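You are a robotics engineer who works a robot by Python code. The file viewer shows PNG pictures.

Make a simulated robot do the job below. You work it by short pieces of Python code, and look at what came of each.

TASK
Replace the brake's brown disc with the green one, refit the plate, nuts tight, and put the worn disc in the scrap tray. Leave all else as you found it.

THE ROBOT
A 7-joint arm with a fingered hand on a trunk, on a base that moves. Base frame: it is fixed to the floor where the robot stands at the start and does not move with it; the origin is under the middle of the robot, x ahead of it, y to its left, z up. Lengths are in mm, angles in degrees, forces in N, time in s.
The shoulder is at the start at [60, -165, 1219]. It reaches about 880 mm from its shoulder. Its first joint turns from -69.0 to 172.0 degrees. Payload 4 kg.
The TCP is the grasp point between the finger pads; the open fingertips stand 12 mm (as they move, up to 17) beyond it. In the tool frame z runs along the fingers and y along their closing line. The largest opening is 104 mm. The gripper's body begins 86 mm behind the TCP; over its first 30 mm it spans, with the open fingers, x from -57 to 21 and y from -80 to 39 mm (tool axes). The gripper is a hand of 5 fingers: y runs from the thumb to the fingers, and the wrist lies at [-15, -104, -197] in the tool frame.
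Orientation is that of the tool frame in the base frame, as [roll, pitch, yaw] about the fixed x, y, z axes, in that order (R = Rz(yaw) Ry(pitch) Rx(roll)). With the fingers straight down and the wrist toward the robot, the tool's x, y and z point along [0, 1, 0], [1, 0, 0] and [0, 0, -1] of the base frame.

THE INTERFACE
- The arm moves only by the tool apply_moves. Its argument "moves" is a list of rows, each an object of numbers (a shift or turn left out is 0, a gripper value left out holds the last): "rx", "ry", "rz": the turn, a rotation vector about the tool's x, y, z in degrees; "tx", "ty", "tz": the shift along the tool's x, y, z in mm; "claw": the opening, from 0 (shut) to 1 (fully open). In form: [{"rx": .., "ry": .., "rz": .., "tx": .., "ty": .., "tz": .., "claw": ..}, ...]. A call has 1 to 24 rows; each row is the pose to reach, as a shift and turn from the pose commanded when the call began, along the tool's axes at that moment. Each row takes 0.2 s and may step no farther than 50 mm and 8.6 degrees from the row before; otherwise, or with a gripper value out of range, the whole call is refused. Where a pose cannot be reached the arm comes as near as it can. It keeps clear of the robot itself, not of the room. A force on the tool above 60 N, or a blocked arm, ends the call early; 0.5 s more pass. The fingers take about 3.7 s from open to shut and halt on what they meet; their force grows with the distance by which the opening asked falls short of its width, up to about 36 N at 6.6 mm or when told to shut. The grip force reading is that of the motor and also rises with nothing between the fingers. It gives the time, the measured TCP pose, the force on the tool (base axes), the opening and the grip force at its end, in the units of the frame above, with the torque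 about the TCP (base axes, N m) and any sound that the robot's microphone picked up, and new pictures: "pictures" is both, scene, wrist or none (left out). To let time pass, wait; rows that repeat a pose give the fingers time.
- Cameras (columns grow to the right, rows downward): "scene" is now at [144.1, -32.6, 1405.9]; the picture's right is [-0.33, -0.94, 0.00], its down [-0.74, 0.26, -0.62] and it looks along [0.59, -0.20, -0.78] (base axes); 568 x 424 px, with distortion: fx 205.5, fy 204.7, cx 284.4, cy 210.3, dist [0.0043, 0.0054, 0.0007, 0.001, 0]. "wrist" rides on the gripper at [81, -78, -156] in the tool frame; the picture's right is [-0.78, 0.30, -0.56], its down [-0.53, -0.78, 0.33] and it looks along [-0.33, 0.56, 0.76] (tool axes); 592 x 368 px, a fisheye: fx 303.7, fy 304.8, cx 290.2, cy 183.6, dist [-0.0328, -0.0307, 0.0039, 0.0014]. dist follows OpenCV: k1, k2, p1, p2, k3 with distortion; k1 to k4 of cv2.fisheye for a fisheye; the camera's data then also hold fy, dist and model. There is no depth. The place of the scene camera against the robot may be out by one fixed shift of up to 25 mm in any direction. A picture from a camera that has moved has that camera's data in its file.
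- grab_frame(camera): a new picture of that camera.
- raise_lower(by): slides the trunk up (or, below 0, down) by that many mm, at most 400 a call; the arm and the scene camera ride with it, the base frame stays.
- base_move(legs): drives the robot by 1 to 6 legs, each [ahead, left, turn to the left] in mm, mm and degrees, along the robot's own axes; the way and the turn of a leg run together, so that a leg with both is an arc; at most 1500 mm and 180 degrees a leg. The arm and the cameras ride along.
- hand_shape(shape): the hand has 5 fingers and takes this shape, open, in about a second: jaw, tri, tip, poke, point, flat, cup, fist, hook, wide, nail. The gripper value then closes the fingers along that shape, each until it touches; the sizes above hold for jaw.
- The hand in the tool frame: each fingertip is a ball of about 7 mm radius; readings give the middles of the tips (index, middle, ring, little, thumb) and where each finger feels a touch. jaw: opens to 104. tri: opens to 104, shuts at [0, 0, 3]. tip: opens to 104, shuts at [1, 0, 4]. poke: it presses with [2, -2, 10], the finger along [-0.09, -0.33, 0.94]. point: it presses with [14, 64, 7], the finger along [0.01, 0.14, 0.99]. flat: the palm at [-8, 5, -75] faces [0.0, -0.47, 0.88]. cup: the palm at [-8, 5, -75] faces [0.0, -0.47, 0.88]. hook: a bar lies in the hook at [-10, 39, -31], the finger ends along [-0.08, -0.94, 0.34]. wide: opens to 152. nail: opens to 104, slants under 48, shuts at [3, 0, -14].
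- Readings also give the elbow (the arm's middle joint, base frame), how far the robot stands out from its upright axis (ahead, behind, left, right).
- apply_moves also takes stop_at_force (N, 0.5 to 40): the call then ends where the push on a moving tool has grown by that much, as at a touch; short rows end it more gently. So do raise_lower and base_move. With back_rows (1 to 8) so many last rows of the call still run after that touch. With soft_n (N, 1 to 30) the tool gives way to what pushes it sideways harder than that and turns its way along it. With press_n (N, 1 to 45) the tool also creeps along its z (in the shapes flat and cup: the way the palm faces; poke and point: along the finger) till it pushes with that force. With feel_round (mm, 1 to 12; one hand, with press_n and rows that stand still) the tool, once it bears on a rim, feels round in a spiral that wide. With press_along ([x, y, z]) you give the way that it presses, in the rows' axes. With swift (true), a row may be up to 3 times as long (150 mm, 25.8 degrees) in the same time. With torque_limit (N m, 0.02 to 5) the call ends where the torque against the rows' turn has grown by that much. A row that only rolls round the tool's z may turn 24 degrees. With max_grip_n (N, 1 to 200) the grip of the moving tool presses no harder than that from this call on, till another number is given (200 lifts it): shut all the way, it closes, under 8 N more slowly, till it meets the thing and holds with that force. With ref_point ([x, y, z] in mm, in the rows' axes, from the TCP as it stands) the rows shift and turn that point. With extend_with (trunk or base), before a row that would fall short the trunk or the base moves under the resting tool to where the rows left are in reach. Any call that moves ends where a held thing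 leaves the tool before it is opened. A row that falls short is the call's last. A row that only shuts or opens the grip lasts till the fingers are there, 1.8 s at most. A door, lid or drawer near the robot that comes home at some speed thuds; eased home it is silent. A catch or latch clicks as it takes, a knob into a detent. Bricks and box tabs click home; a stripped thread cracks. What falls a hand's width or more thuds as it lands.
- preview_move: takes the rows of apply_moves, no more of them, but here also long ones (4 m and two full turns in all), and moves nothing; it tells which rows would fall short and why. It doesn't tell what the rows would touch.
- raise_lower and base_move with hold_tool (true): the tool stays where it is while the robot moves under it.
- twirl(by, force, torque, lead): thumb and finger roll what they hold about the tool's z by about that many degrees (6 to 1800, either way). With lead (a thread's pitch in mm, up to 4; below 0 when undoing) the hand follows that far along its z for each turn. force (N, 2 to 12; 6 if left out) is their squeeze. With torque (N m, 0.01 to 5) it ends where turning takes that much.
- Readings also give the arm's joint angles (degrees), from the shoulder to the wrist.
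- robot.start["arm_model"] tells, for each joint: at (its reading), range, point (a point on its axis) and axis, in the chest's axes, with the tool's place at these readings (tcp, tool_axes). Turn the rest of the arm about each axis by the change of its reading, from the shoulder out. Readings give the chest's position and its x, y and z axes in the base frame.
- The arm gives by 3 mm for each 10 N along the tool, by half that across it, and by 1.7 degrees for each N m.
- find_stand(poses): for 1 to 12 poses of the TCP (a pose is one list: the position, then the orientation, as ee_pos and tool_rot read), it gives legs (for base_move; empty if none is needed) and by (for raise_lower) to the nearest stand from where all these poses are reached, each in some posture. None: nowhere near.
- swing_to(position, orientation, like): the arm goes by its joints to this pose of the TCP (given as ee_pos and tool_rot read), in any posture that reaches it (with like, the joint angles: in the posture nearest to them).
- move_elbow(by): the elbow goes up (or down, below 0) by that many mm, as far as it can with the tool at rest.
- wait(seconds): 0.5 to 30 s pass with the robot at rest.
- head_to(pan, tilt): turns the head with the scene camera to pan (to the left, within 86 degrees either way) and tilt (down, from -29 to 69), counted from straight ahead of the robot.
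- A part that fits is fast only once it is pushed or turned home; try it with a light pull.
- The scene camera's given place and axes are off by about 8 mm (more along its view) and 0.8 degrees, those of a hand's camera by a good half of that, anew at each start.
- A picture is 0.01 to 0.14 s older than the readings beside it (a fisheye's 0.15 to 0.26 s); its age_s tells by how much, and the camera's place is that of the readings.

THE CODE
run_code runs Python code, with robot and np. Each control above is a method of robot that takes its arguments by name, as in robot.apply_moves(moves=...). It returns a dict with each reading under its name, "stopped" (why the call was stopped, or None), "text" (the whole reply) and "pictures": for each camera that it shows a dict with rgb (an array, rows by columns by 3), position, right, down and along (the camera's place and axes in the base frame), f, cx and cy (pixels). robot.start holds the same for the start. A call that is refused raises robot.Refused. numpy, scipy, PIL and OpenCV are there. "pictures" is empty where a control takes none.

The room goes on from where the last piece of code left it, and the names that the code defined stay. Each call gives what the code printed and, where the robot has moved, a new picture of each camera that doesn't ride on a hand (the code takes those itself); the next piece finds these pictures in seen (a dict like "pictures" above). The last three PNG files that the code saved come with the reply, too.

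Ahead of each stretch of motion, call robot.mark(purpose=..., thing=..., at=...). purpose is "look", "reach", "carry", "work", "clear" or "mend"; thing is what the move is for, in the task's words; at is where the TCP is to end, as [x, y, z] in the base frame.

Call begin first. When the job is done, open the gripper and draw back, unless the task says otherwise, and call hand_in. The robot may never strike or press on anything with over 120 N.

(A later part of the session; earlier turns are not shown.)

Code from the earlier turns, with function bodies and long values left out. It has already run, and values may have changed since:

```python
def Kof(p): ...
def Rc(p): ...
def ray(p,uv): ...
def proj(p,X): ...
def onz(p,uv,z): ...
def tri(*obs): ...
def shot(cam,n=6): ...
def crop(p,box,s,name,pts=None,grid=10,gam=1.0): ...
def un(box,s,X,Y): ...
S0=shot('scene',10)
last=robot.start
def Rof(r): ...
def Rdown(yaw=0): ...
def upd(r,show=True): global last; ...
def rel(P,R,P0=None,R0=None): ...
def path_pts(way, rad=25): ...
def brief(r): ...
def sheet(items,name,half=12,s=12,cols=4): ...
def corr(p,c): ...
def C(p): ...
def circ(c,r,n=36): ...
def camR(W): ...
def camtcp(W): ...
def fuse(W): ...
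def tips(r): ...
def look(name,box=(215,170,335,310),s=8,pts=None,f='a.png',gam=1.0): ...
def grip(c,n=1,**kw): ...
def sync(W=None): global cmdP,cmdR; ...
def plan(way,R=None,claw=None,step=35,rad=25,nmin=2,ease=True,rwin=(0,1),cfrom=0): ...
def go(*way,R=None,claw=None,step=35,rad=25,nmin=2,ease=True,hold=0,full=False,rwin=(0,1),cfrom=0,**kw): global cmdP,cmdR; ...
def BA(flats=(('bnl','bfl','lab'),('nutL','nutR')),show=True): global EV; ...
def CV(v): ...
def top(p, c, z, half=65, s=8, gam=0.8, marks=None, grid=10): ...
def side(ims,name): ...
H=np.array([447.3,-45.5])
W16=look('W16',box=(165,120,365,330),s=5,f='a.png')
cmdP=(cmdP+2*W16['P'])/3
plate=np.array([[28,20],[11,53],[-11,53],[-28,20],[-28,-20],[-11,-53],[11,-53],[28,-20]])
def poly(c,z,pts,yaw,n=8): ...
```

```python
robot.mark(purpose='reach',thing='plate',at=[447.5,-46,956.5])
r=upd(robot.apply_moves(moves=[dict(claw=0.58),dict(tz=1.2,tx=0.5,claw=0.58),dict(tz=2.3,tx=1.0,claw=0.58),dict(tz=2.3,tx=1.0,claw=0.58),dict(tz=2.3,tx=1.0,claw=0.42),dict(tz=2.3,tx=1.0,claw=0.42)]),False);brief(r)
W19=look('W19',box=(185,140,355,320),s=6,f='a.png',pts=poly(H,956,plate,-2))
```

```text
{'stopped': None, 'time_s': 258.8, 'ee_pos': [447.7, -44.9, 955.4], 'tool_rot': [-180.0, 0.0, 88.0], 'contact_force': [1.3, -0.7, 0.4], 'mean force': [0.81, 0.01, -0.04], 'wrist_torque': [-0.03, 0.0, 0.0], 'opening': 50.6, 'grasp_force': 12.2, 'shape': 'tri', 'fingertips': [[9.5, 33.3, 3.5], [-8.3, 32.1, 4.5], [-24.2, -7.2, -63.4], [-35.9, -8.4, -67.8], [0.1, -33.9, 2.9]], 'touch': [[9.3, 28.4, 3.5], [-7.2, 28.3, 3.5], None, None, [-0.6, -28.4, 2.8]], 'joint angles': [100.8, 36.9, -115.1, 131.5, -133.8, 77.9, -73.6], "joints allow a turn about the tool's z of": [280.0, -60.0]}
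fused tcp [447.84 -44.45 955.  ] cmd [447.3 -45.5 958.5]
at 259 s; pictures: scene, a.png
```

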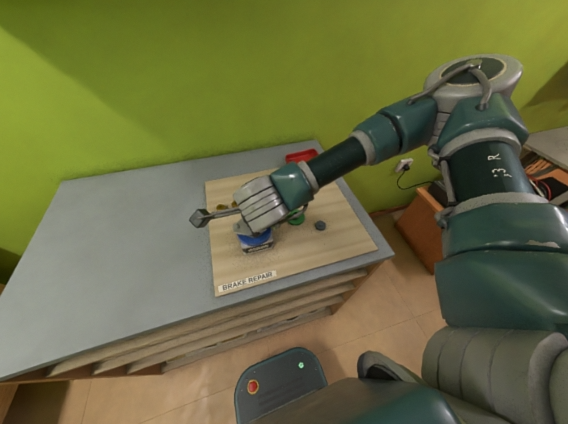

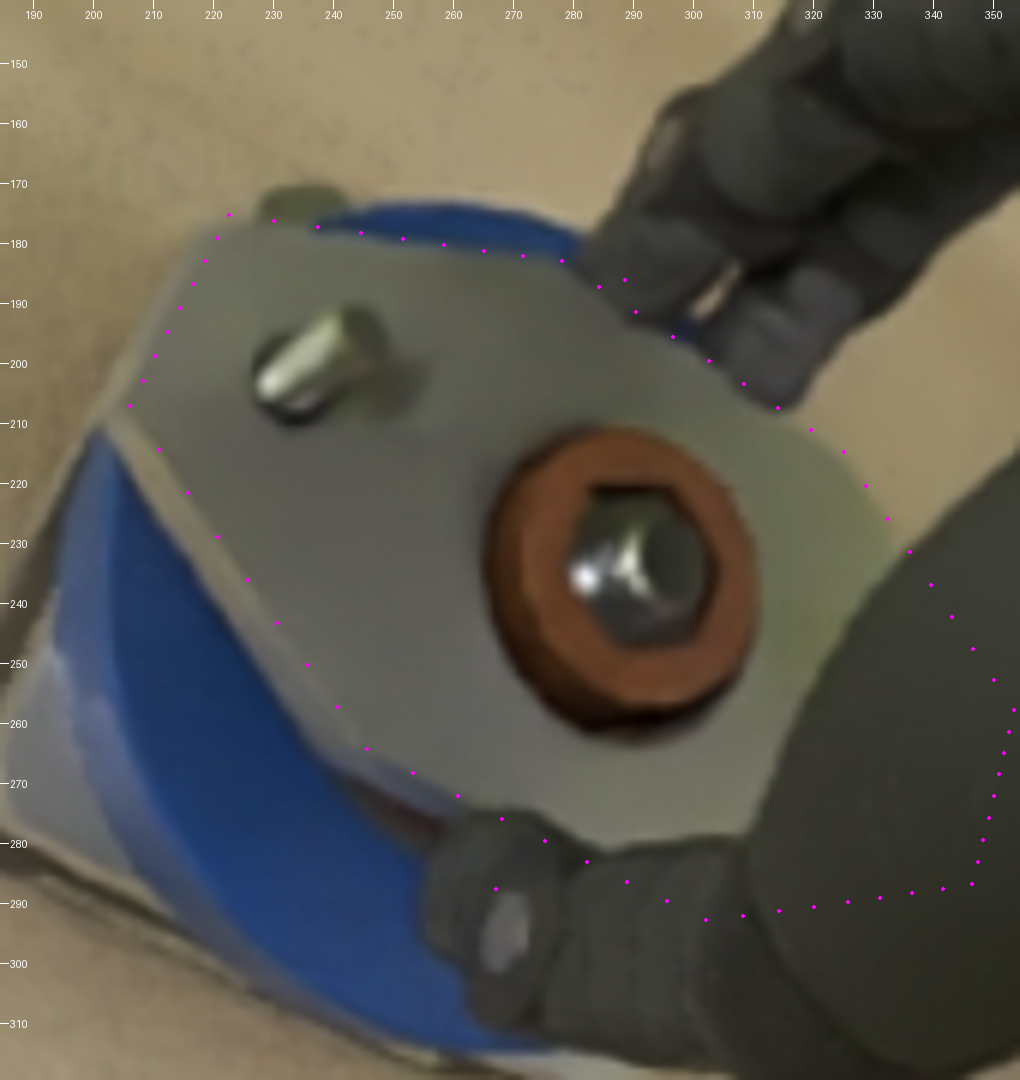

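```python
PG=W19['P'].copy()
cmdP=np.array([447.7,-45,955.5])
robot.mark(purpose='carry',thing='plate',at=[591,11,892])
r=go([447.7,-45,988],step=6,ease=False,stop_at_force=8)
W20=look('W20',box=(165,140,355,320),s=6,f='a.png',pts=poly(H,956+32.5,plate,-2))
```

```text
{'stopped': None, 'time_s': 260.6, 'ee_pos': [445.9, -43.9, 988.8], 'tool_rot': [-180.0, 0.0, 88.0], 'contact_force': [0.3, -0.6, -0.3], 'wrist_torque': [-0.04, 0.0, -0.02], 'opening': 50.3, 'grasp_force': 12.0, 'shape': 'tri', 'fingertips': [[9.5, 33.3, 3.5], [-9.2, 32.4, 3.8], [-25.3, -4.8, -65.8], [-36.5, -5.0, -70.3], [0.1, -33.9, 2.9]], 'touch': [[8.8, 28.7, 3.6], [-8.5, 28.5, 3.7], None, None, [-0.2, -27.6, 3.3]], 'joint angles': [105.4, 37.7, -113.0, 132.6, -127.7, 78.4, -75.5], "joints allow a turn about the tool's z of": [280.0, -60.0]}
fused tcp [446.71 -44.27 988.87] cmd [447.7 -45.  988. ]
at 261 s; pictures: scene, a.png
```

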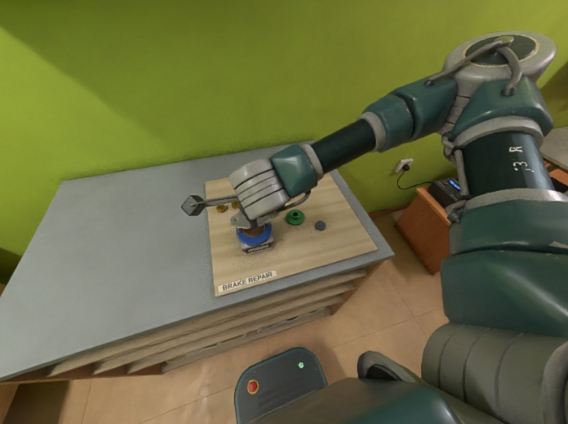

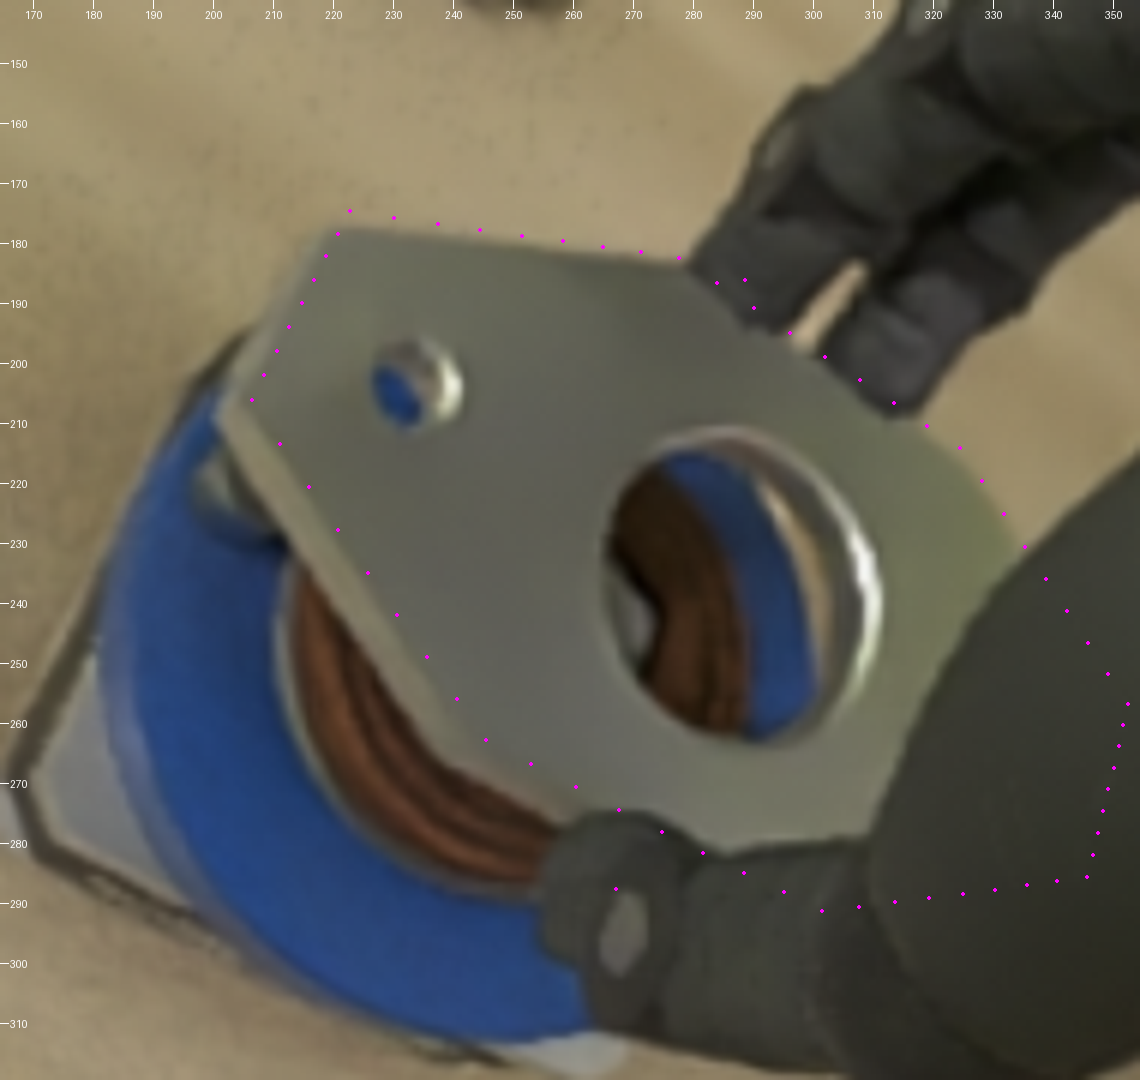

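```python
nb1=onz(CV('W15'),(219.7,192.5),886.8);nb2=onz(CV('W15'),(291,235.6),886.8);print(nb1,nb2)
m=(nb1+nb2)/2
robot.mark(purpose='carry',thing='plate',at=[float(m[0]),float(m[1]),892])
go([470,-36,1000],[m[0],m[1],990],[m[0],m[1],901],rad=45,step=28)
r=go([m[0],m[1],886],step=2.5,ease=False,stop_at_force=2.5)
W21=look('W21',box=(165,140,355,320),s=6,f='a.png')
```

```text
[590.47  35.09 886.8 ] [591.37 -14.52 886.8 ]
{'stopped': None, 'time_s': 263.4, 'ee_pos': [590.9, 9.2, 901.3], 'tool_rot': [-179.9, 0.2, 87.5], 'contact_force': [1.4, -0.4, -0.2], 'wrist_torque': [-0.02, -0.04, 0.03], 'opening': 49.7, 'grasp_force': 11.9, 'shape': 'tri', 'fingertips': [[9.5, 33.3, 3.5], [-9.2, 32.4, 3.8], [-25.3, -4.8, -65.8], [-36.5, -5.0, -70.3], [0.1, -33.9, 2.9]], 'touch': [[8.9, 28.0, 4.1], [-9.0, 27.8, 3.7], None, None, [-0.5, -28.1, 3.0]], 'joint angles': [93.3, 21.7, -114.8, 96.6, -130.8, 63.5, -85.4], "joints allow a turn about the tool's z of": [130.0, -50.0]}
{'stopped': "stopped in row 5: the force on the tool changed by as much as was asked; the commanded pose now lies on the row's line, as far along as the tool got", 'time_s': 264.9, 'ee_pos': [591.4, 7.8, 894.1], 'tool_rot': [-179.9, 0.2, 87.5], 'contact_force': [0.5, 0.2, 0.2], 'wrist_torque': [0.0, 0.02, 0.02], 'opening': 49.7, 'grasp_force': 12.3, 'shape': 'tri', 'fingertips': [[8.8, 32.4, 4.0], [-9.2, 32.4, 3.8], [-25.3, -4.8, -65.8], [-36.5, -5.0, -70.3], [0.1, -33.9, 2.9]], 'touch': [[9.0, 28.1, 3.6], [-9.2, 28.2, 4.7], None, None, [0.8, -28.5, 2.9]], 'joint angles': [92.6, 21.7, -115.1, 96.1, -131.4, 63.0, -85.3], "joints allow a turn about the tool's z of": [130.0, -40.0], 'stopped in row 5': "the force on the tool changed by as much as was asked; the commanded pose now lies on the row's line, as far along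 as the tool got"}
fused tcp [591.49   8.44 894.42] cmd [591.49   8.44 894.42]
at 265 s; pictures: scene, a.png
```

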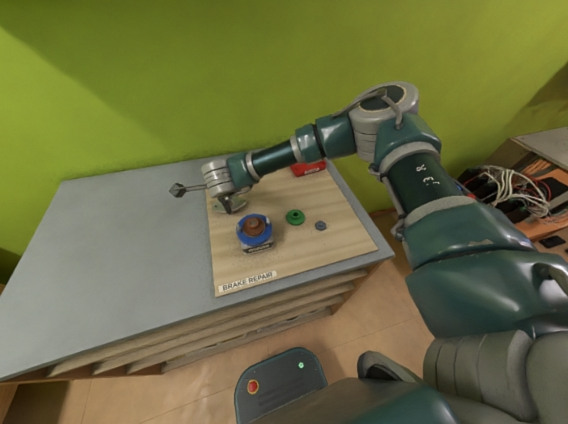

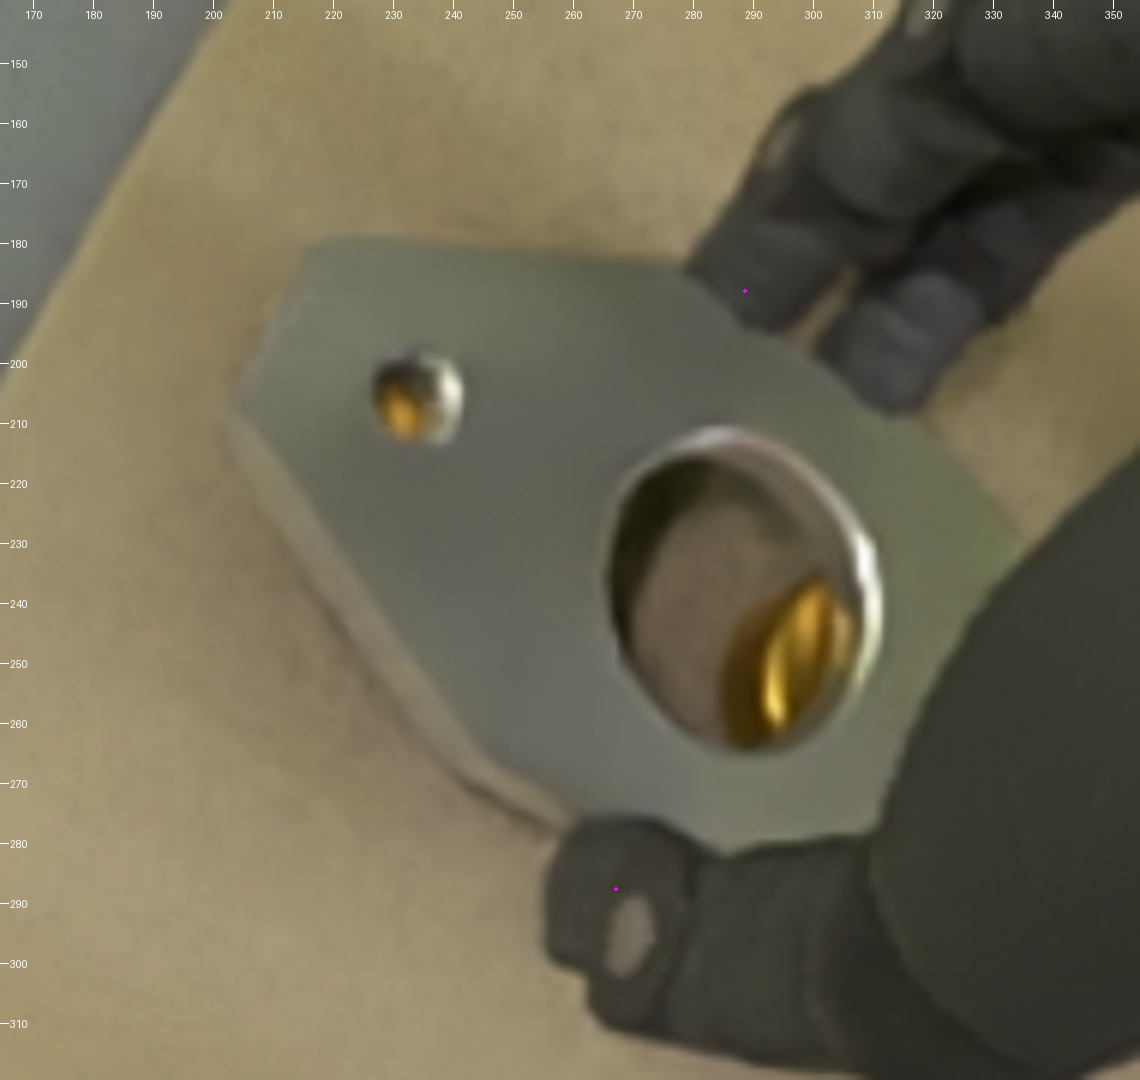

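```python
robot.mark(purpose='clear',thing='plate',at=[591.5,8.5,894])
grip(0.64)
W22=look('W22',box=(165,140,355,320),s=5,f='a.png')
robot.mark(purpose='reach',thing='brown disc',at=[446.3,-45.5,958.5])
go([591.5,8.5,1000],[446.3,-45.5,1018],[446.3,-45.5,990],R=Rdown(-2),rad=40,claw=0.44,cfrom=0.15)
W23=look('W23',box=(165,160,355,330),s=6,f='b.png',gam=0.8)
```

```text
{'stopped': None, 'time_s': 266.5, 'ee_pos': [591.8, 9.6, 894.4], 'tool_rot': [180.0, 0.2, 87.5], 'contact_force': [0.1, 0.0, -0.6], 'mean force': [0.05, -0.15, -0.1], 'wrist_torque': [0.01, 0.01, -0.04], 'opening': 67.0, 'grasp_force': 0.1, 'shape': 'tri', 'fingertips': [[9.3, 39.8, 4.0], [-8.8, 39.9, 3.9], [-25.3, -7.8, -56.1], [-36.1, -9.1, -61.8], [0.1, -42.4, 2.5]], 'joint angles': [92.5, 21.7, -115.1, 96.3, -131.6, 63.1, -85.0], "joints allow a turn about the tool's z of": [130.0, -40.0]}
fused tcp [590.89   9.8  894.33] cmd [591.49   8.44 894.42]
{'stopped': None, 'time_s': 269.3, 'ee_pos': [444.6, -43.7, 990.7], 'tool_rot': [180.0, 0.2, 88.0], 'contact_force': [0.2, 0.2, -0.4], 'wrist_torque': [-0.01, 0.01, 0.01], 'opening': 46.0, 'grasp_force': 0.1, 'shape': 'tri', 'fingertips': [[9.2, 30.3, 4.9], [-8.9, 30.0, 4.3], [-24.8, -7.1, -55.0], [-36.5, -8.2, -60.4], [-1.2, -31.4, 3.6]], 'joint angles': [105.3, 37.7, -112.7, 132.9, -127.7, 78.9, -75.4], "joints allow a turn about the tool's z of": [280.0, -60.0]}
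fused tcp [444.73 -43.84 990.25] cmd [446.3 -45.5 990. ]
at 269 s; pictures: scene, a.png, b.png
```

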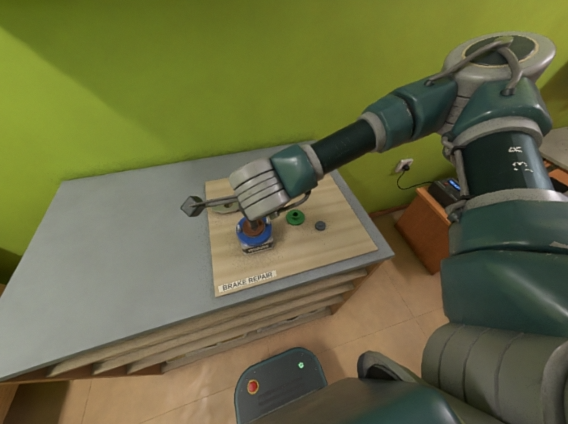

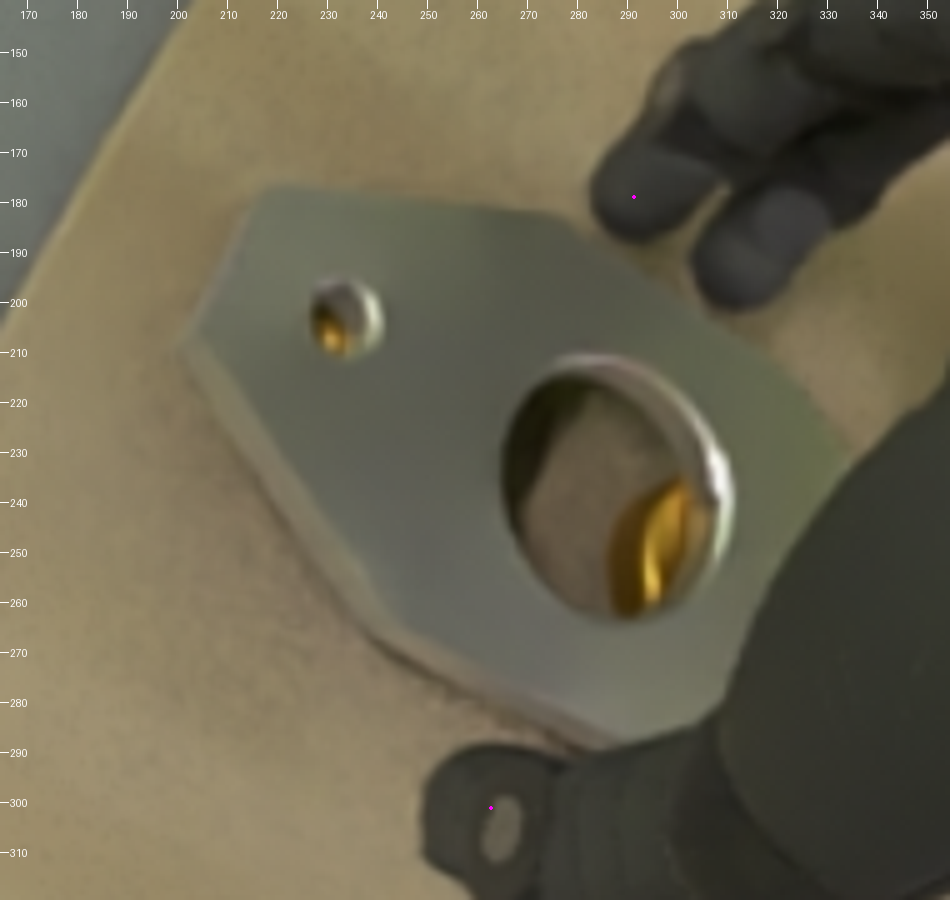

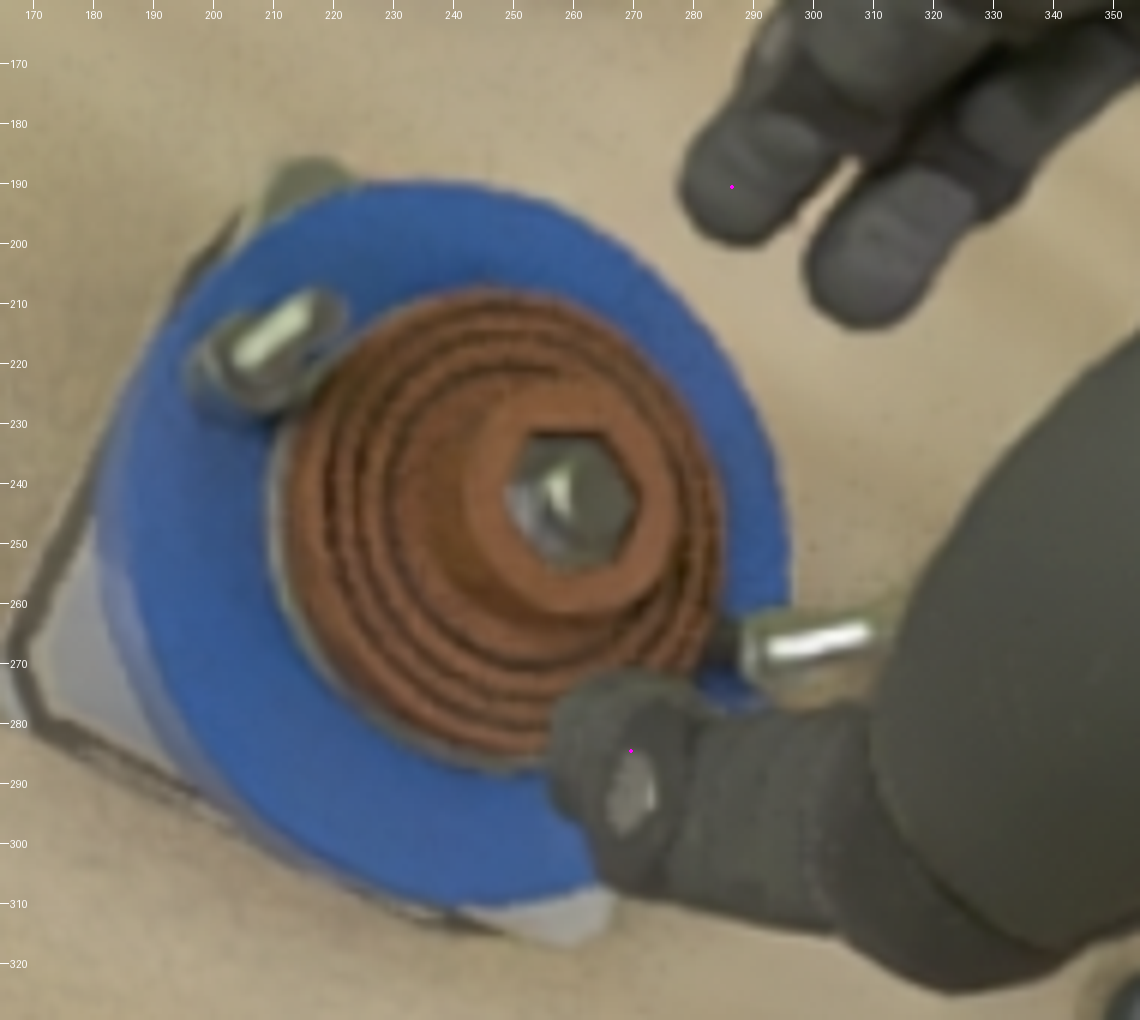

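```python
go([447.1,-45,958],step=12,stop_at_force=4)
W24=look('W24',box=(185,160,355,320),s=6,f='a.png',gam=0.8,pts=circ([H[0],H[1],959.5],14.5))
```

```text
{'stopped': None, 'time_s': 271.0, 'ee_pos': [445.9, -43.7, 956.5], 'tool_rot': [179.9, 0.2, 88.0], 'contact_force': [0.5, 0.3, 0.2], 'wrist_torque': [-0.02, 0.0, 0.01], 'opening': 46.0, 'grasp_force': 0.0, 'shape': 'tri', 'fingertips': [[9.2, 30.3, 4.9], [-8.9, 30.0, 4.3], [-24.8, -7.1, -55.0], [-36.5, -8.2, -60.4], [-1.2, -31.4, 3.6]], 'joint angles': [101.0, 36.6, -115.2, 131.7, -133.6, 78.2, -73.3], "joints allow a turn about the tool's z of": [280.0, -60.0]}
fused tcp [446.85 -43.89 957.34] cmd [447.1 -45.  958. ]
at 271 s; pictures: scene, a.png
```

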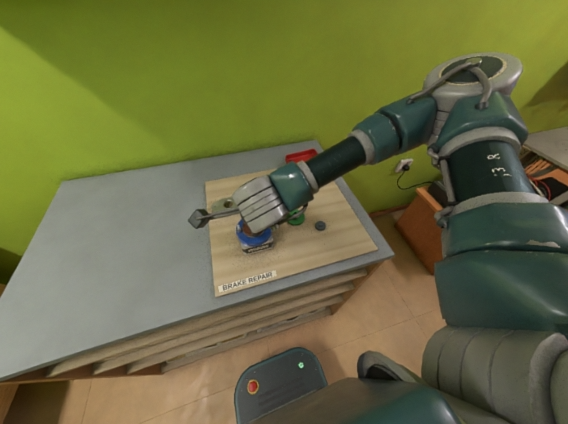

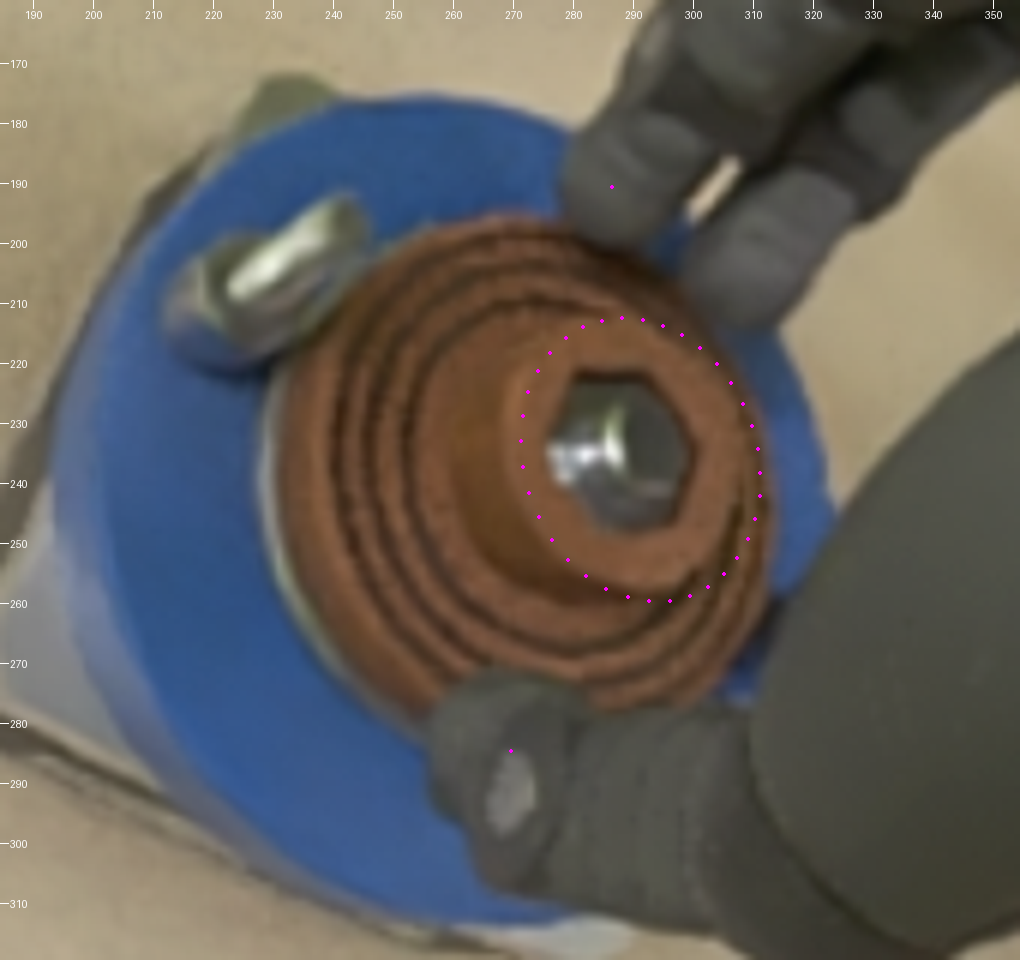

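```python
r=grip(0.12,2,max_grip_n=10)
W25=look('W25',box=(185,160,355,320),s=6,f='a.png',gam=0.8)
assert r['grasp_force']>6 and r['opening']>16
robot.mark(purpose='carry',thing='brown disc',at=[715,-325,895])
r=go([447.1,-45,996],step=6,ease=False,stop_at_force=8)
W26=look('W26',box=(165,160,355,330),s=6,f='b.png',gam=0.8)
crop(S0,(278,140,336,186),18,'c.png',grid=5)
```

```text
{'stopped': None, 'time_s': 272.5, 'ee_pos': [446.2, -43.7, 956.5], 'tool_rot': [179.9, 0.2, 88.0], 'contact_force': [3.2, -0.8, 0.1], 'mean force': [1.42, -0.29, 0.25], 'wrist_torque': [0.01, -0.03, 0.0], 'opening': 22.8, 'grasp_force': 9.7, 'shape': 'tri', 'fingertips': [[8.4, 17.3, 3.0], [-9.8, 18.9, 5.0], [-25.2, -7.0, -61.4], [-34.8, -8.0, -67.3], [-0.2, -17.8, 2.4]], 'touch': [[5.8, 13.2, 3.2], [-6.2, 14.1, 4.0], None, None, [-0.1, -11.5, 1.2]], 'joint angles': [101.0, 36.7, -115.2, 131.7, -133.7, 78.2, -73.3], "joints allow a turn about the tool's z of": [280.0, -60.0]}
fused tcp [447.14 -43.87 957.34] cmd [447.1 -45.  958. ]
{'stopped': None, 'time_s': 274.5, 'ee_pos': [447.4, -45.9, 997.3], 'tool_rot': [180.0, 0.0, 88.2], 'contact_force': [-0.2, 0.2, 1.2], 'wrist_torque': [0.02, -0.04, -0.02], 'opening': 21.8, 'grasp_force': 10.3, 'shape': 'tri', 'fingertips': [[8.4, 17.3, 3.0], [-8.9, 17.7, 3.8], [-25.1, -5.3, -64.5], [-36.8, -4.8, -71.0], [0.1, -18.2, 4.1]], 'touch': [[5.7, 11.8, 4.0], [-6.7, 13.8, 4.5], None, None, [0.1, -13.4, 3.1]], 'joint angles': [106.5, 38.0, -112.6, 133.0, -126.6, 78.5, -76.1], "joints allow a turn about the tool's z of": [280.0, -60.0]}
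fused tcp [446.93 -45.89 997.03] cmd [447.1 -45.  996. ]
at 274 s; pictures: scene, a.png, b.png, c.png
```

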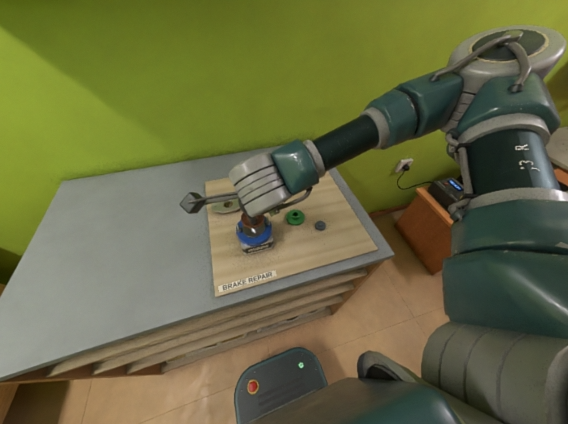

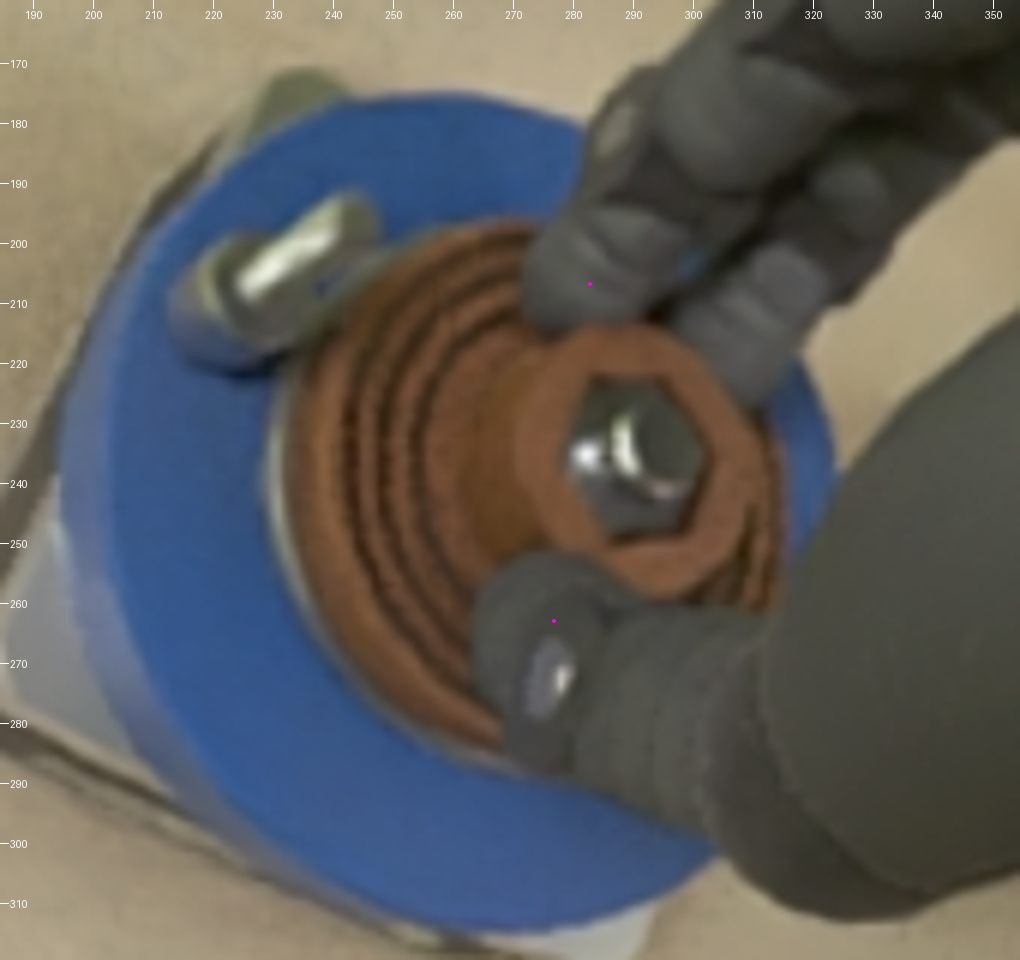

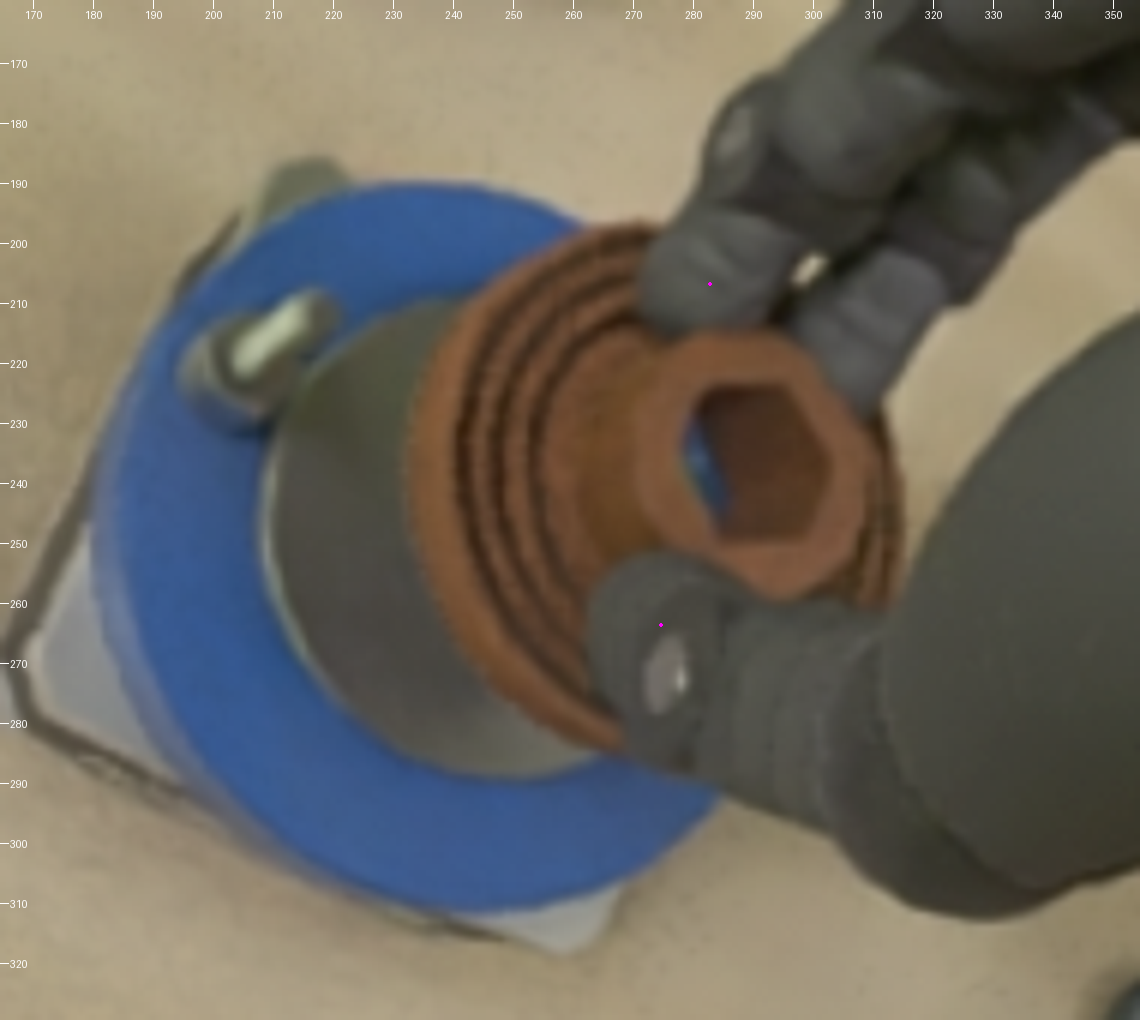

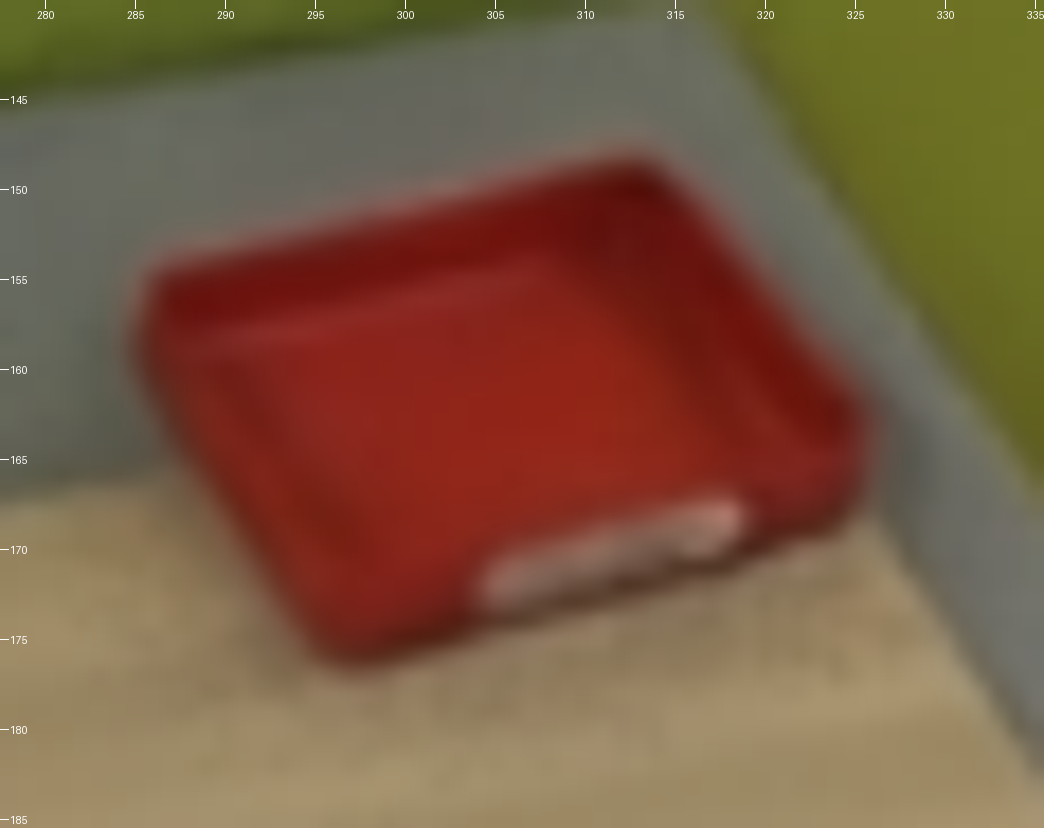

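```python
cr=np.array([onz(CV('S0'),uv,898) for uv in [(285.5,154.3),(313.5,147),(326,162.8),(296,172)]]);print(cr,cr.mean(0))
print([onz(CV('S0'),uv,871) for uv in [(295.5,177.5),(324.5,168.5)]])
T=cr.mean(0)
robot.mark(purpose='carry',thing='brown disc',at=[float(T[0]),float(T[1]),892])
go([470,-68,1008],[T[0],T[1],985],[T[0],T[1],940],R=Rdown(-10),rad=50)
W27=look('W27',box=(100,60,450,368),s=3,f='a.png',gam=0.8,pts=cr)
```

```text
[[ 769.58 -246.41  898.  ]
 [ 780.28 -372.02  898.  ]
 [ 672.56 -377.01  898.  ]
 [ 658.83 -249.3   898.  ]] [ 720.31 -311.18  898.  ]
[array([ 658.61, -248.84,  871.  ]), array([ 671.6 , -375.19,  871.  ])]
{'stopped': None, 'time_s': 279.0, 'ee_pos': [719.2, -310.5, 939.9], 'tool_rot': [179.9, -0.3, 80.0], 'contact_force': [0.3, -0.2, -1.2], 'wrist_torque': [0.02, -0.01, 0.02], 'opening': 22.7, 'grasp_force': 10.5, 'shape': 'tri', 'fingertips': [[7.5, 16.4, 4.3], [-8.4, 17.6, 3.9], [-26.2, -4.1, -65.0], [-36.8, -4.8, -71.0], [0.3, -18.8, 1.5]], 'touch': [[5.9, 12.6, 4.4], [-6.6, 14.6, 2.6], None, None, [-0.1, -12.8, 2.2]], 'joint angles': [95.7, 44.1, -115.7, 66.8, -103.9, 41.5, -134.9], "joints allow a turn about the tool's z of": [80.0, -10.0]}
fused tcp [ 720.31 -309.61  939.95] cmd [ 720.31 -311.18  940.  ]
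at 279 s; pictures: scene, a.png
```

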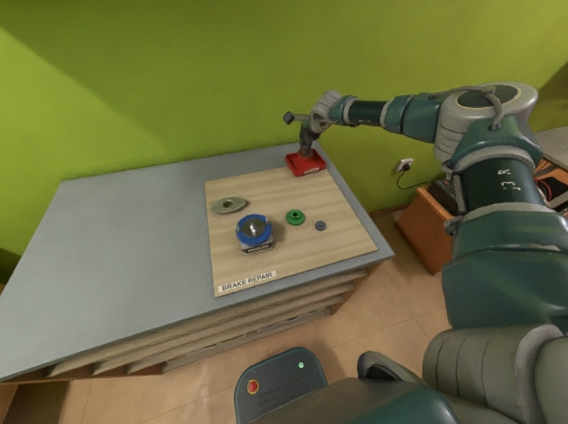

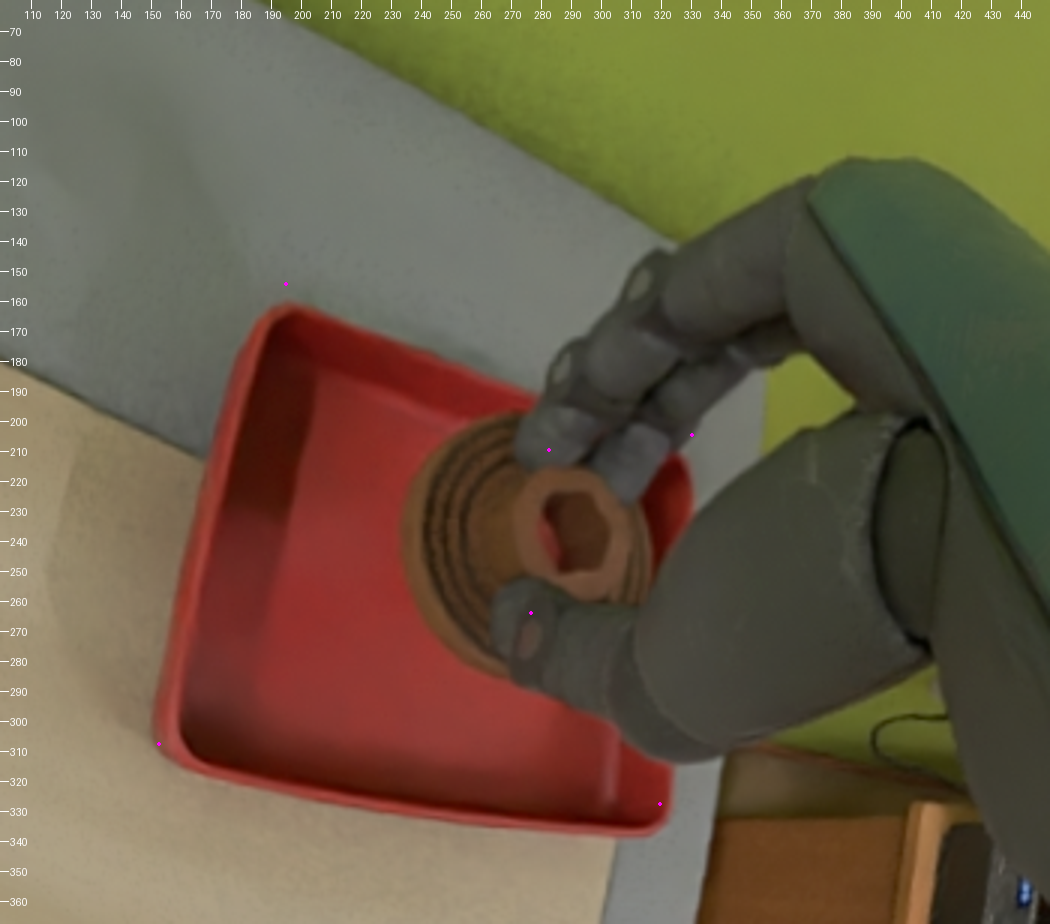

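```python
robot.mark(purpose='carry',thing='brown disc',at=[713,-312,890])
go([713,-312,920],[713,-312,902],step=15)
r=go([713,-312,880],step=3,ease=False,stop_at_force=2.5)
W28=look('W28',box=(100,60,450,368),s=3,f='a.png',gam=0.8)
S3=shot('scene',10);S3['r']=last
crop(S3,(205,190,335,260),9,'b.png')
```

```text
{'stopped': None, 'time_s': 280.1, 'ee_pos': [713.9, -312.0, 901.7], 'tool_rot': [179.9, -0.3, 80.0], 'contact_force': [0.2, 0.1, -0.1], 'wrist_torque': [-0.05, 0.0, 0.0], 'opening': 22.7, 'grasp_force': 9.9, 'shape': 'tri', 'fingertips': [[7.5, 16.4, 4.3], [-8.4, 17.6, 3.9], [-26.2, -4.1, -65.0], [-36.8, -4.8, -71.0], [0.3, -18.8, 1.5]], 'touch': [[6.8, 12.7, 3.6], [-6.5, 14.4, 3.6], None, None, [0.8, -13.8, 2.1]], 'joint angles': [92.2, 44.1, -116.4, 66.8, -107.2, 38.1, -131.8], "joints allow a turn about the tool's z of": [80.0, -10.0]}
{'stopped': "stopped in row 5: the force on the tool changed by as much as was asked; the commanded pose now lies on the row's line, as far along as the tool got", 'time_s': 281.7, 'ee_pos': [712.1, -310.6, 893.3], 'tool_rot': [179.9, -0.3, 80.0], 'contact_force': [-1.1, 1.5, 1.1], 'wrist_torque': [-0.01, 0.03, 0.01], 'opening': 23.3, 'grasp_force': 9.6, 'shape': 'tri', 'fingertips': [[7.5, 16.4, 4.3], [-8.4, 17.6, 3.9], [-26.2, -4.1, -65.0], [-36.8, -4.8, -71.0], [0.3, -18.8, 1.5]], 'touch': [[6.2, 12.9, 4.1], [-6.7, 13.7, 4.2], None, None, [-0.2, -13.4, 1.8]], 'joint angles': [91.1, 43.8, -116.4, 66.2, -107.8, 37.2, -131.3], "joints allow a turn about the tool's z of": [80.0, -10.0], 'stopped in row 5': "the force on the tool changed by as much as was asked; the commanded pose now lies on the row's line, as far along as the tool got"}
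fused tcp [ 712.28 -310.76  892.89] cmd [ 712.28 -310.76  892.89]
at 282 s; pictures: scene, a.png, b.png
```

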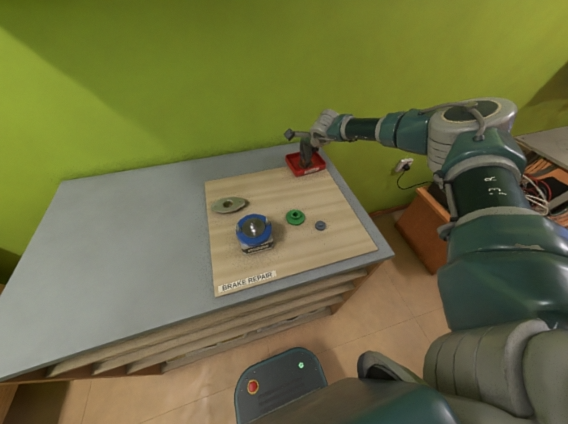

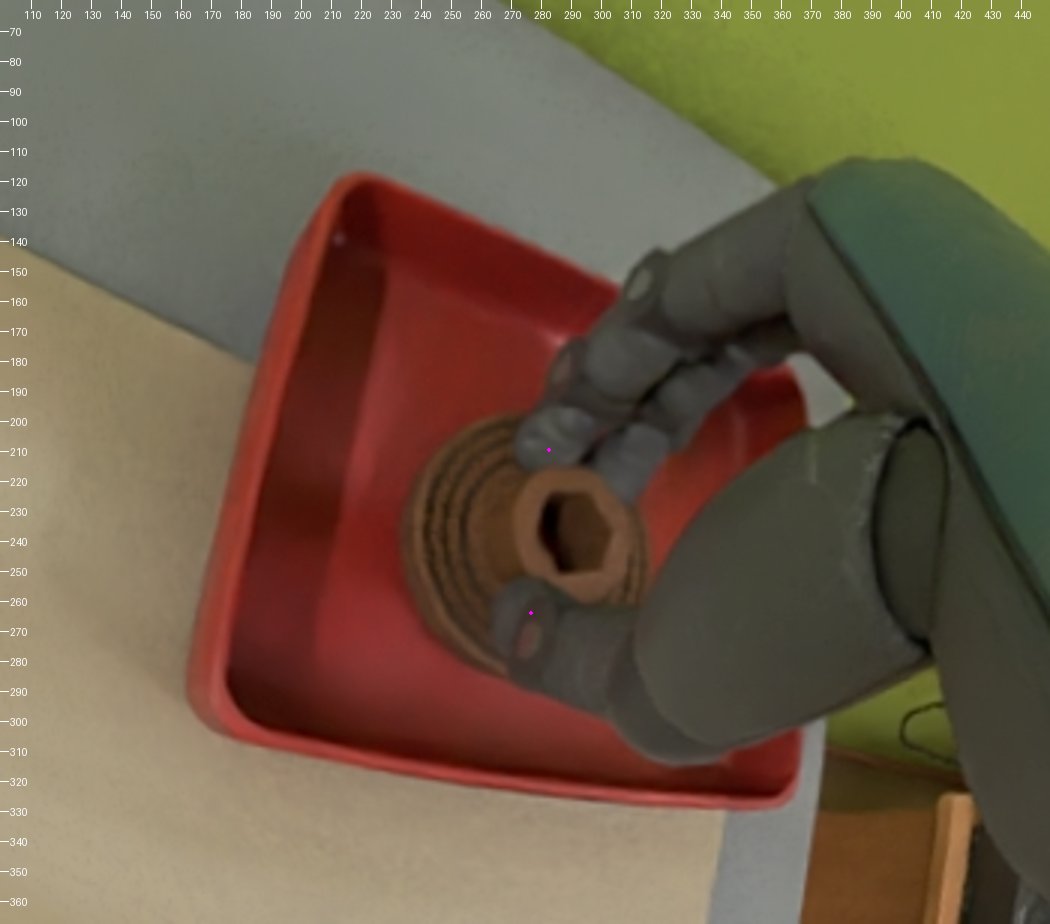

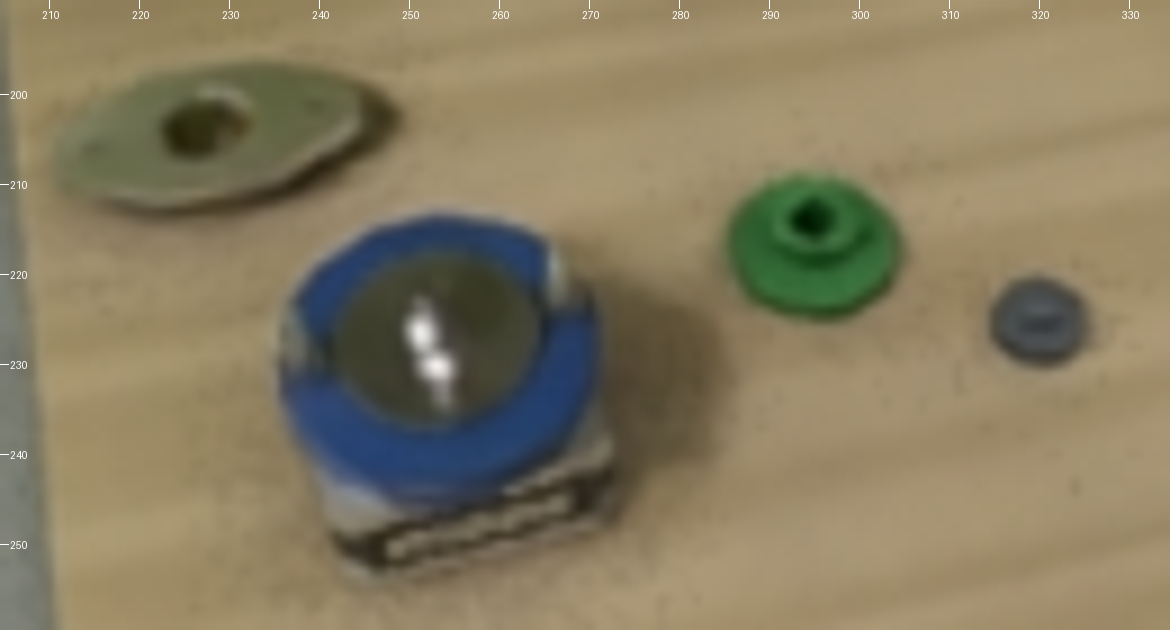

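```python
robot.mark(purpose='clear',thing='brown disc',at=[712,-311,893])
grip(0.44)
G=onz(CV('W13'),(313.8,317),890.5);print(G)
def hexpts(c,z,R,a): return np.array([[c[0]+R*np.cos(np.radians(a+60*i)),c[1]+R*np.sin(np.radians(a+60*i)),z] for i in range(6)])
side([top(CV(v),G,890.5,half=22,s=9,gam=0.6,grid=5) for v in('W13','W12')]+[top(CV('W10'),H,959.7,half=22,s=9,gam=0.7,grid=5,marks=hexpts(H,0,9.6,-2))],'a.png')
```

```text
{'stopped': None, 'time_s': 283.4, 'ee_pos': [713.1, -311.5, 893.2], 'tool_rot': [179.9, -0.3, 80.0], 'contact_force': [0.2, 0.7, -0.1], 'mean force': [0.01, 0.17, 0.34], 'wrist_torque': [-0.01, 0.02, -0.01], 'opening': 46.2, 'grasp_force': 0.1, 'shape': 'tri', 'fingertips': [[8.6, 30.5, 3.8], [-8.4, 29.1, 4.0], [-25.2, -7.3, -55.5], [-36.2, -7.4, -65.5], [-0.1, -30.8, 3.1]], 'joint angles': [91.1, 43.8, -116.4, 66.0, -107.7, 37.2, -131.5], "joints allow a turn about the tool's z of": [80.0, -10.0]}
[ 485.23 -185.55  890.5 ]
at 283 s; pictures: scene, a.png
```

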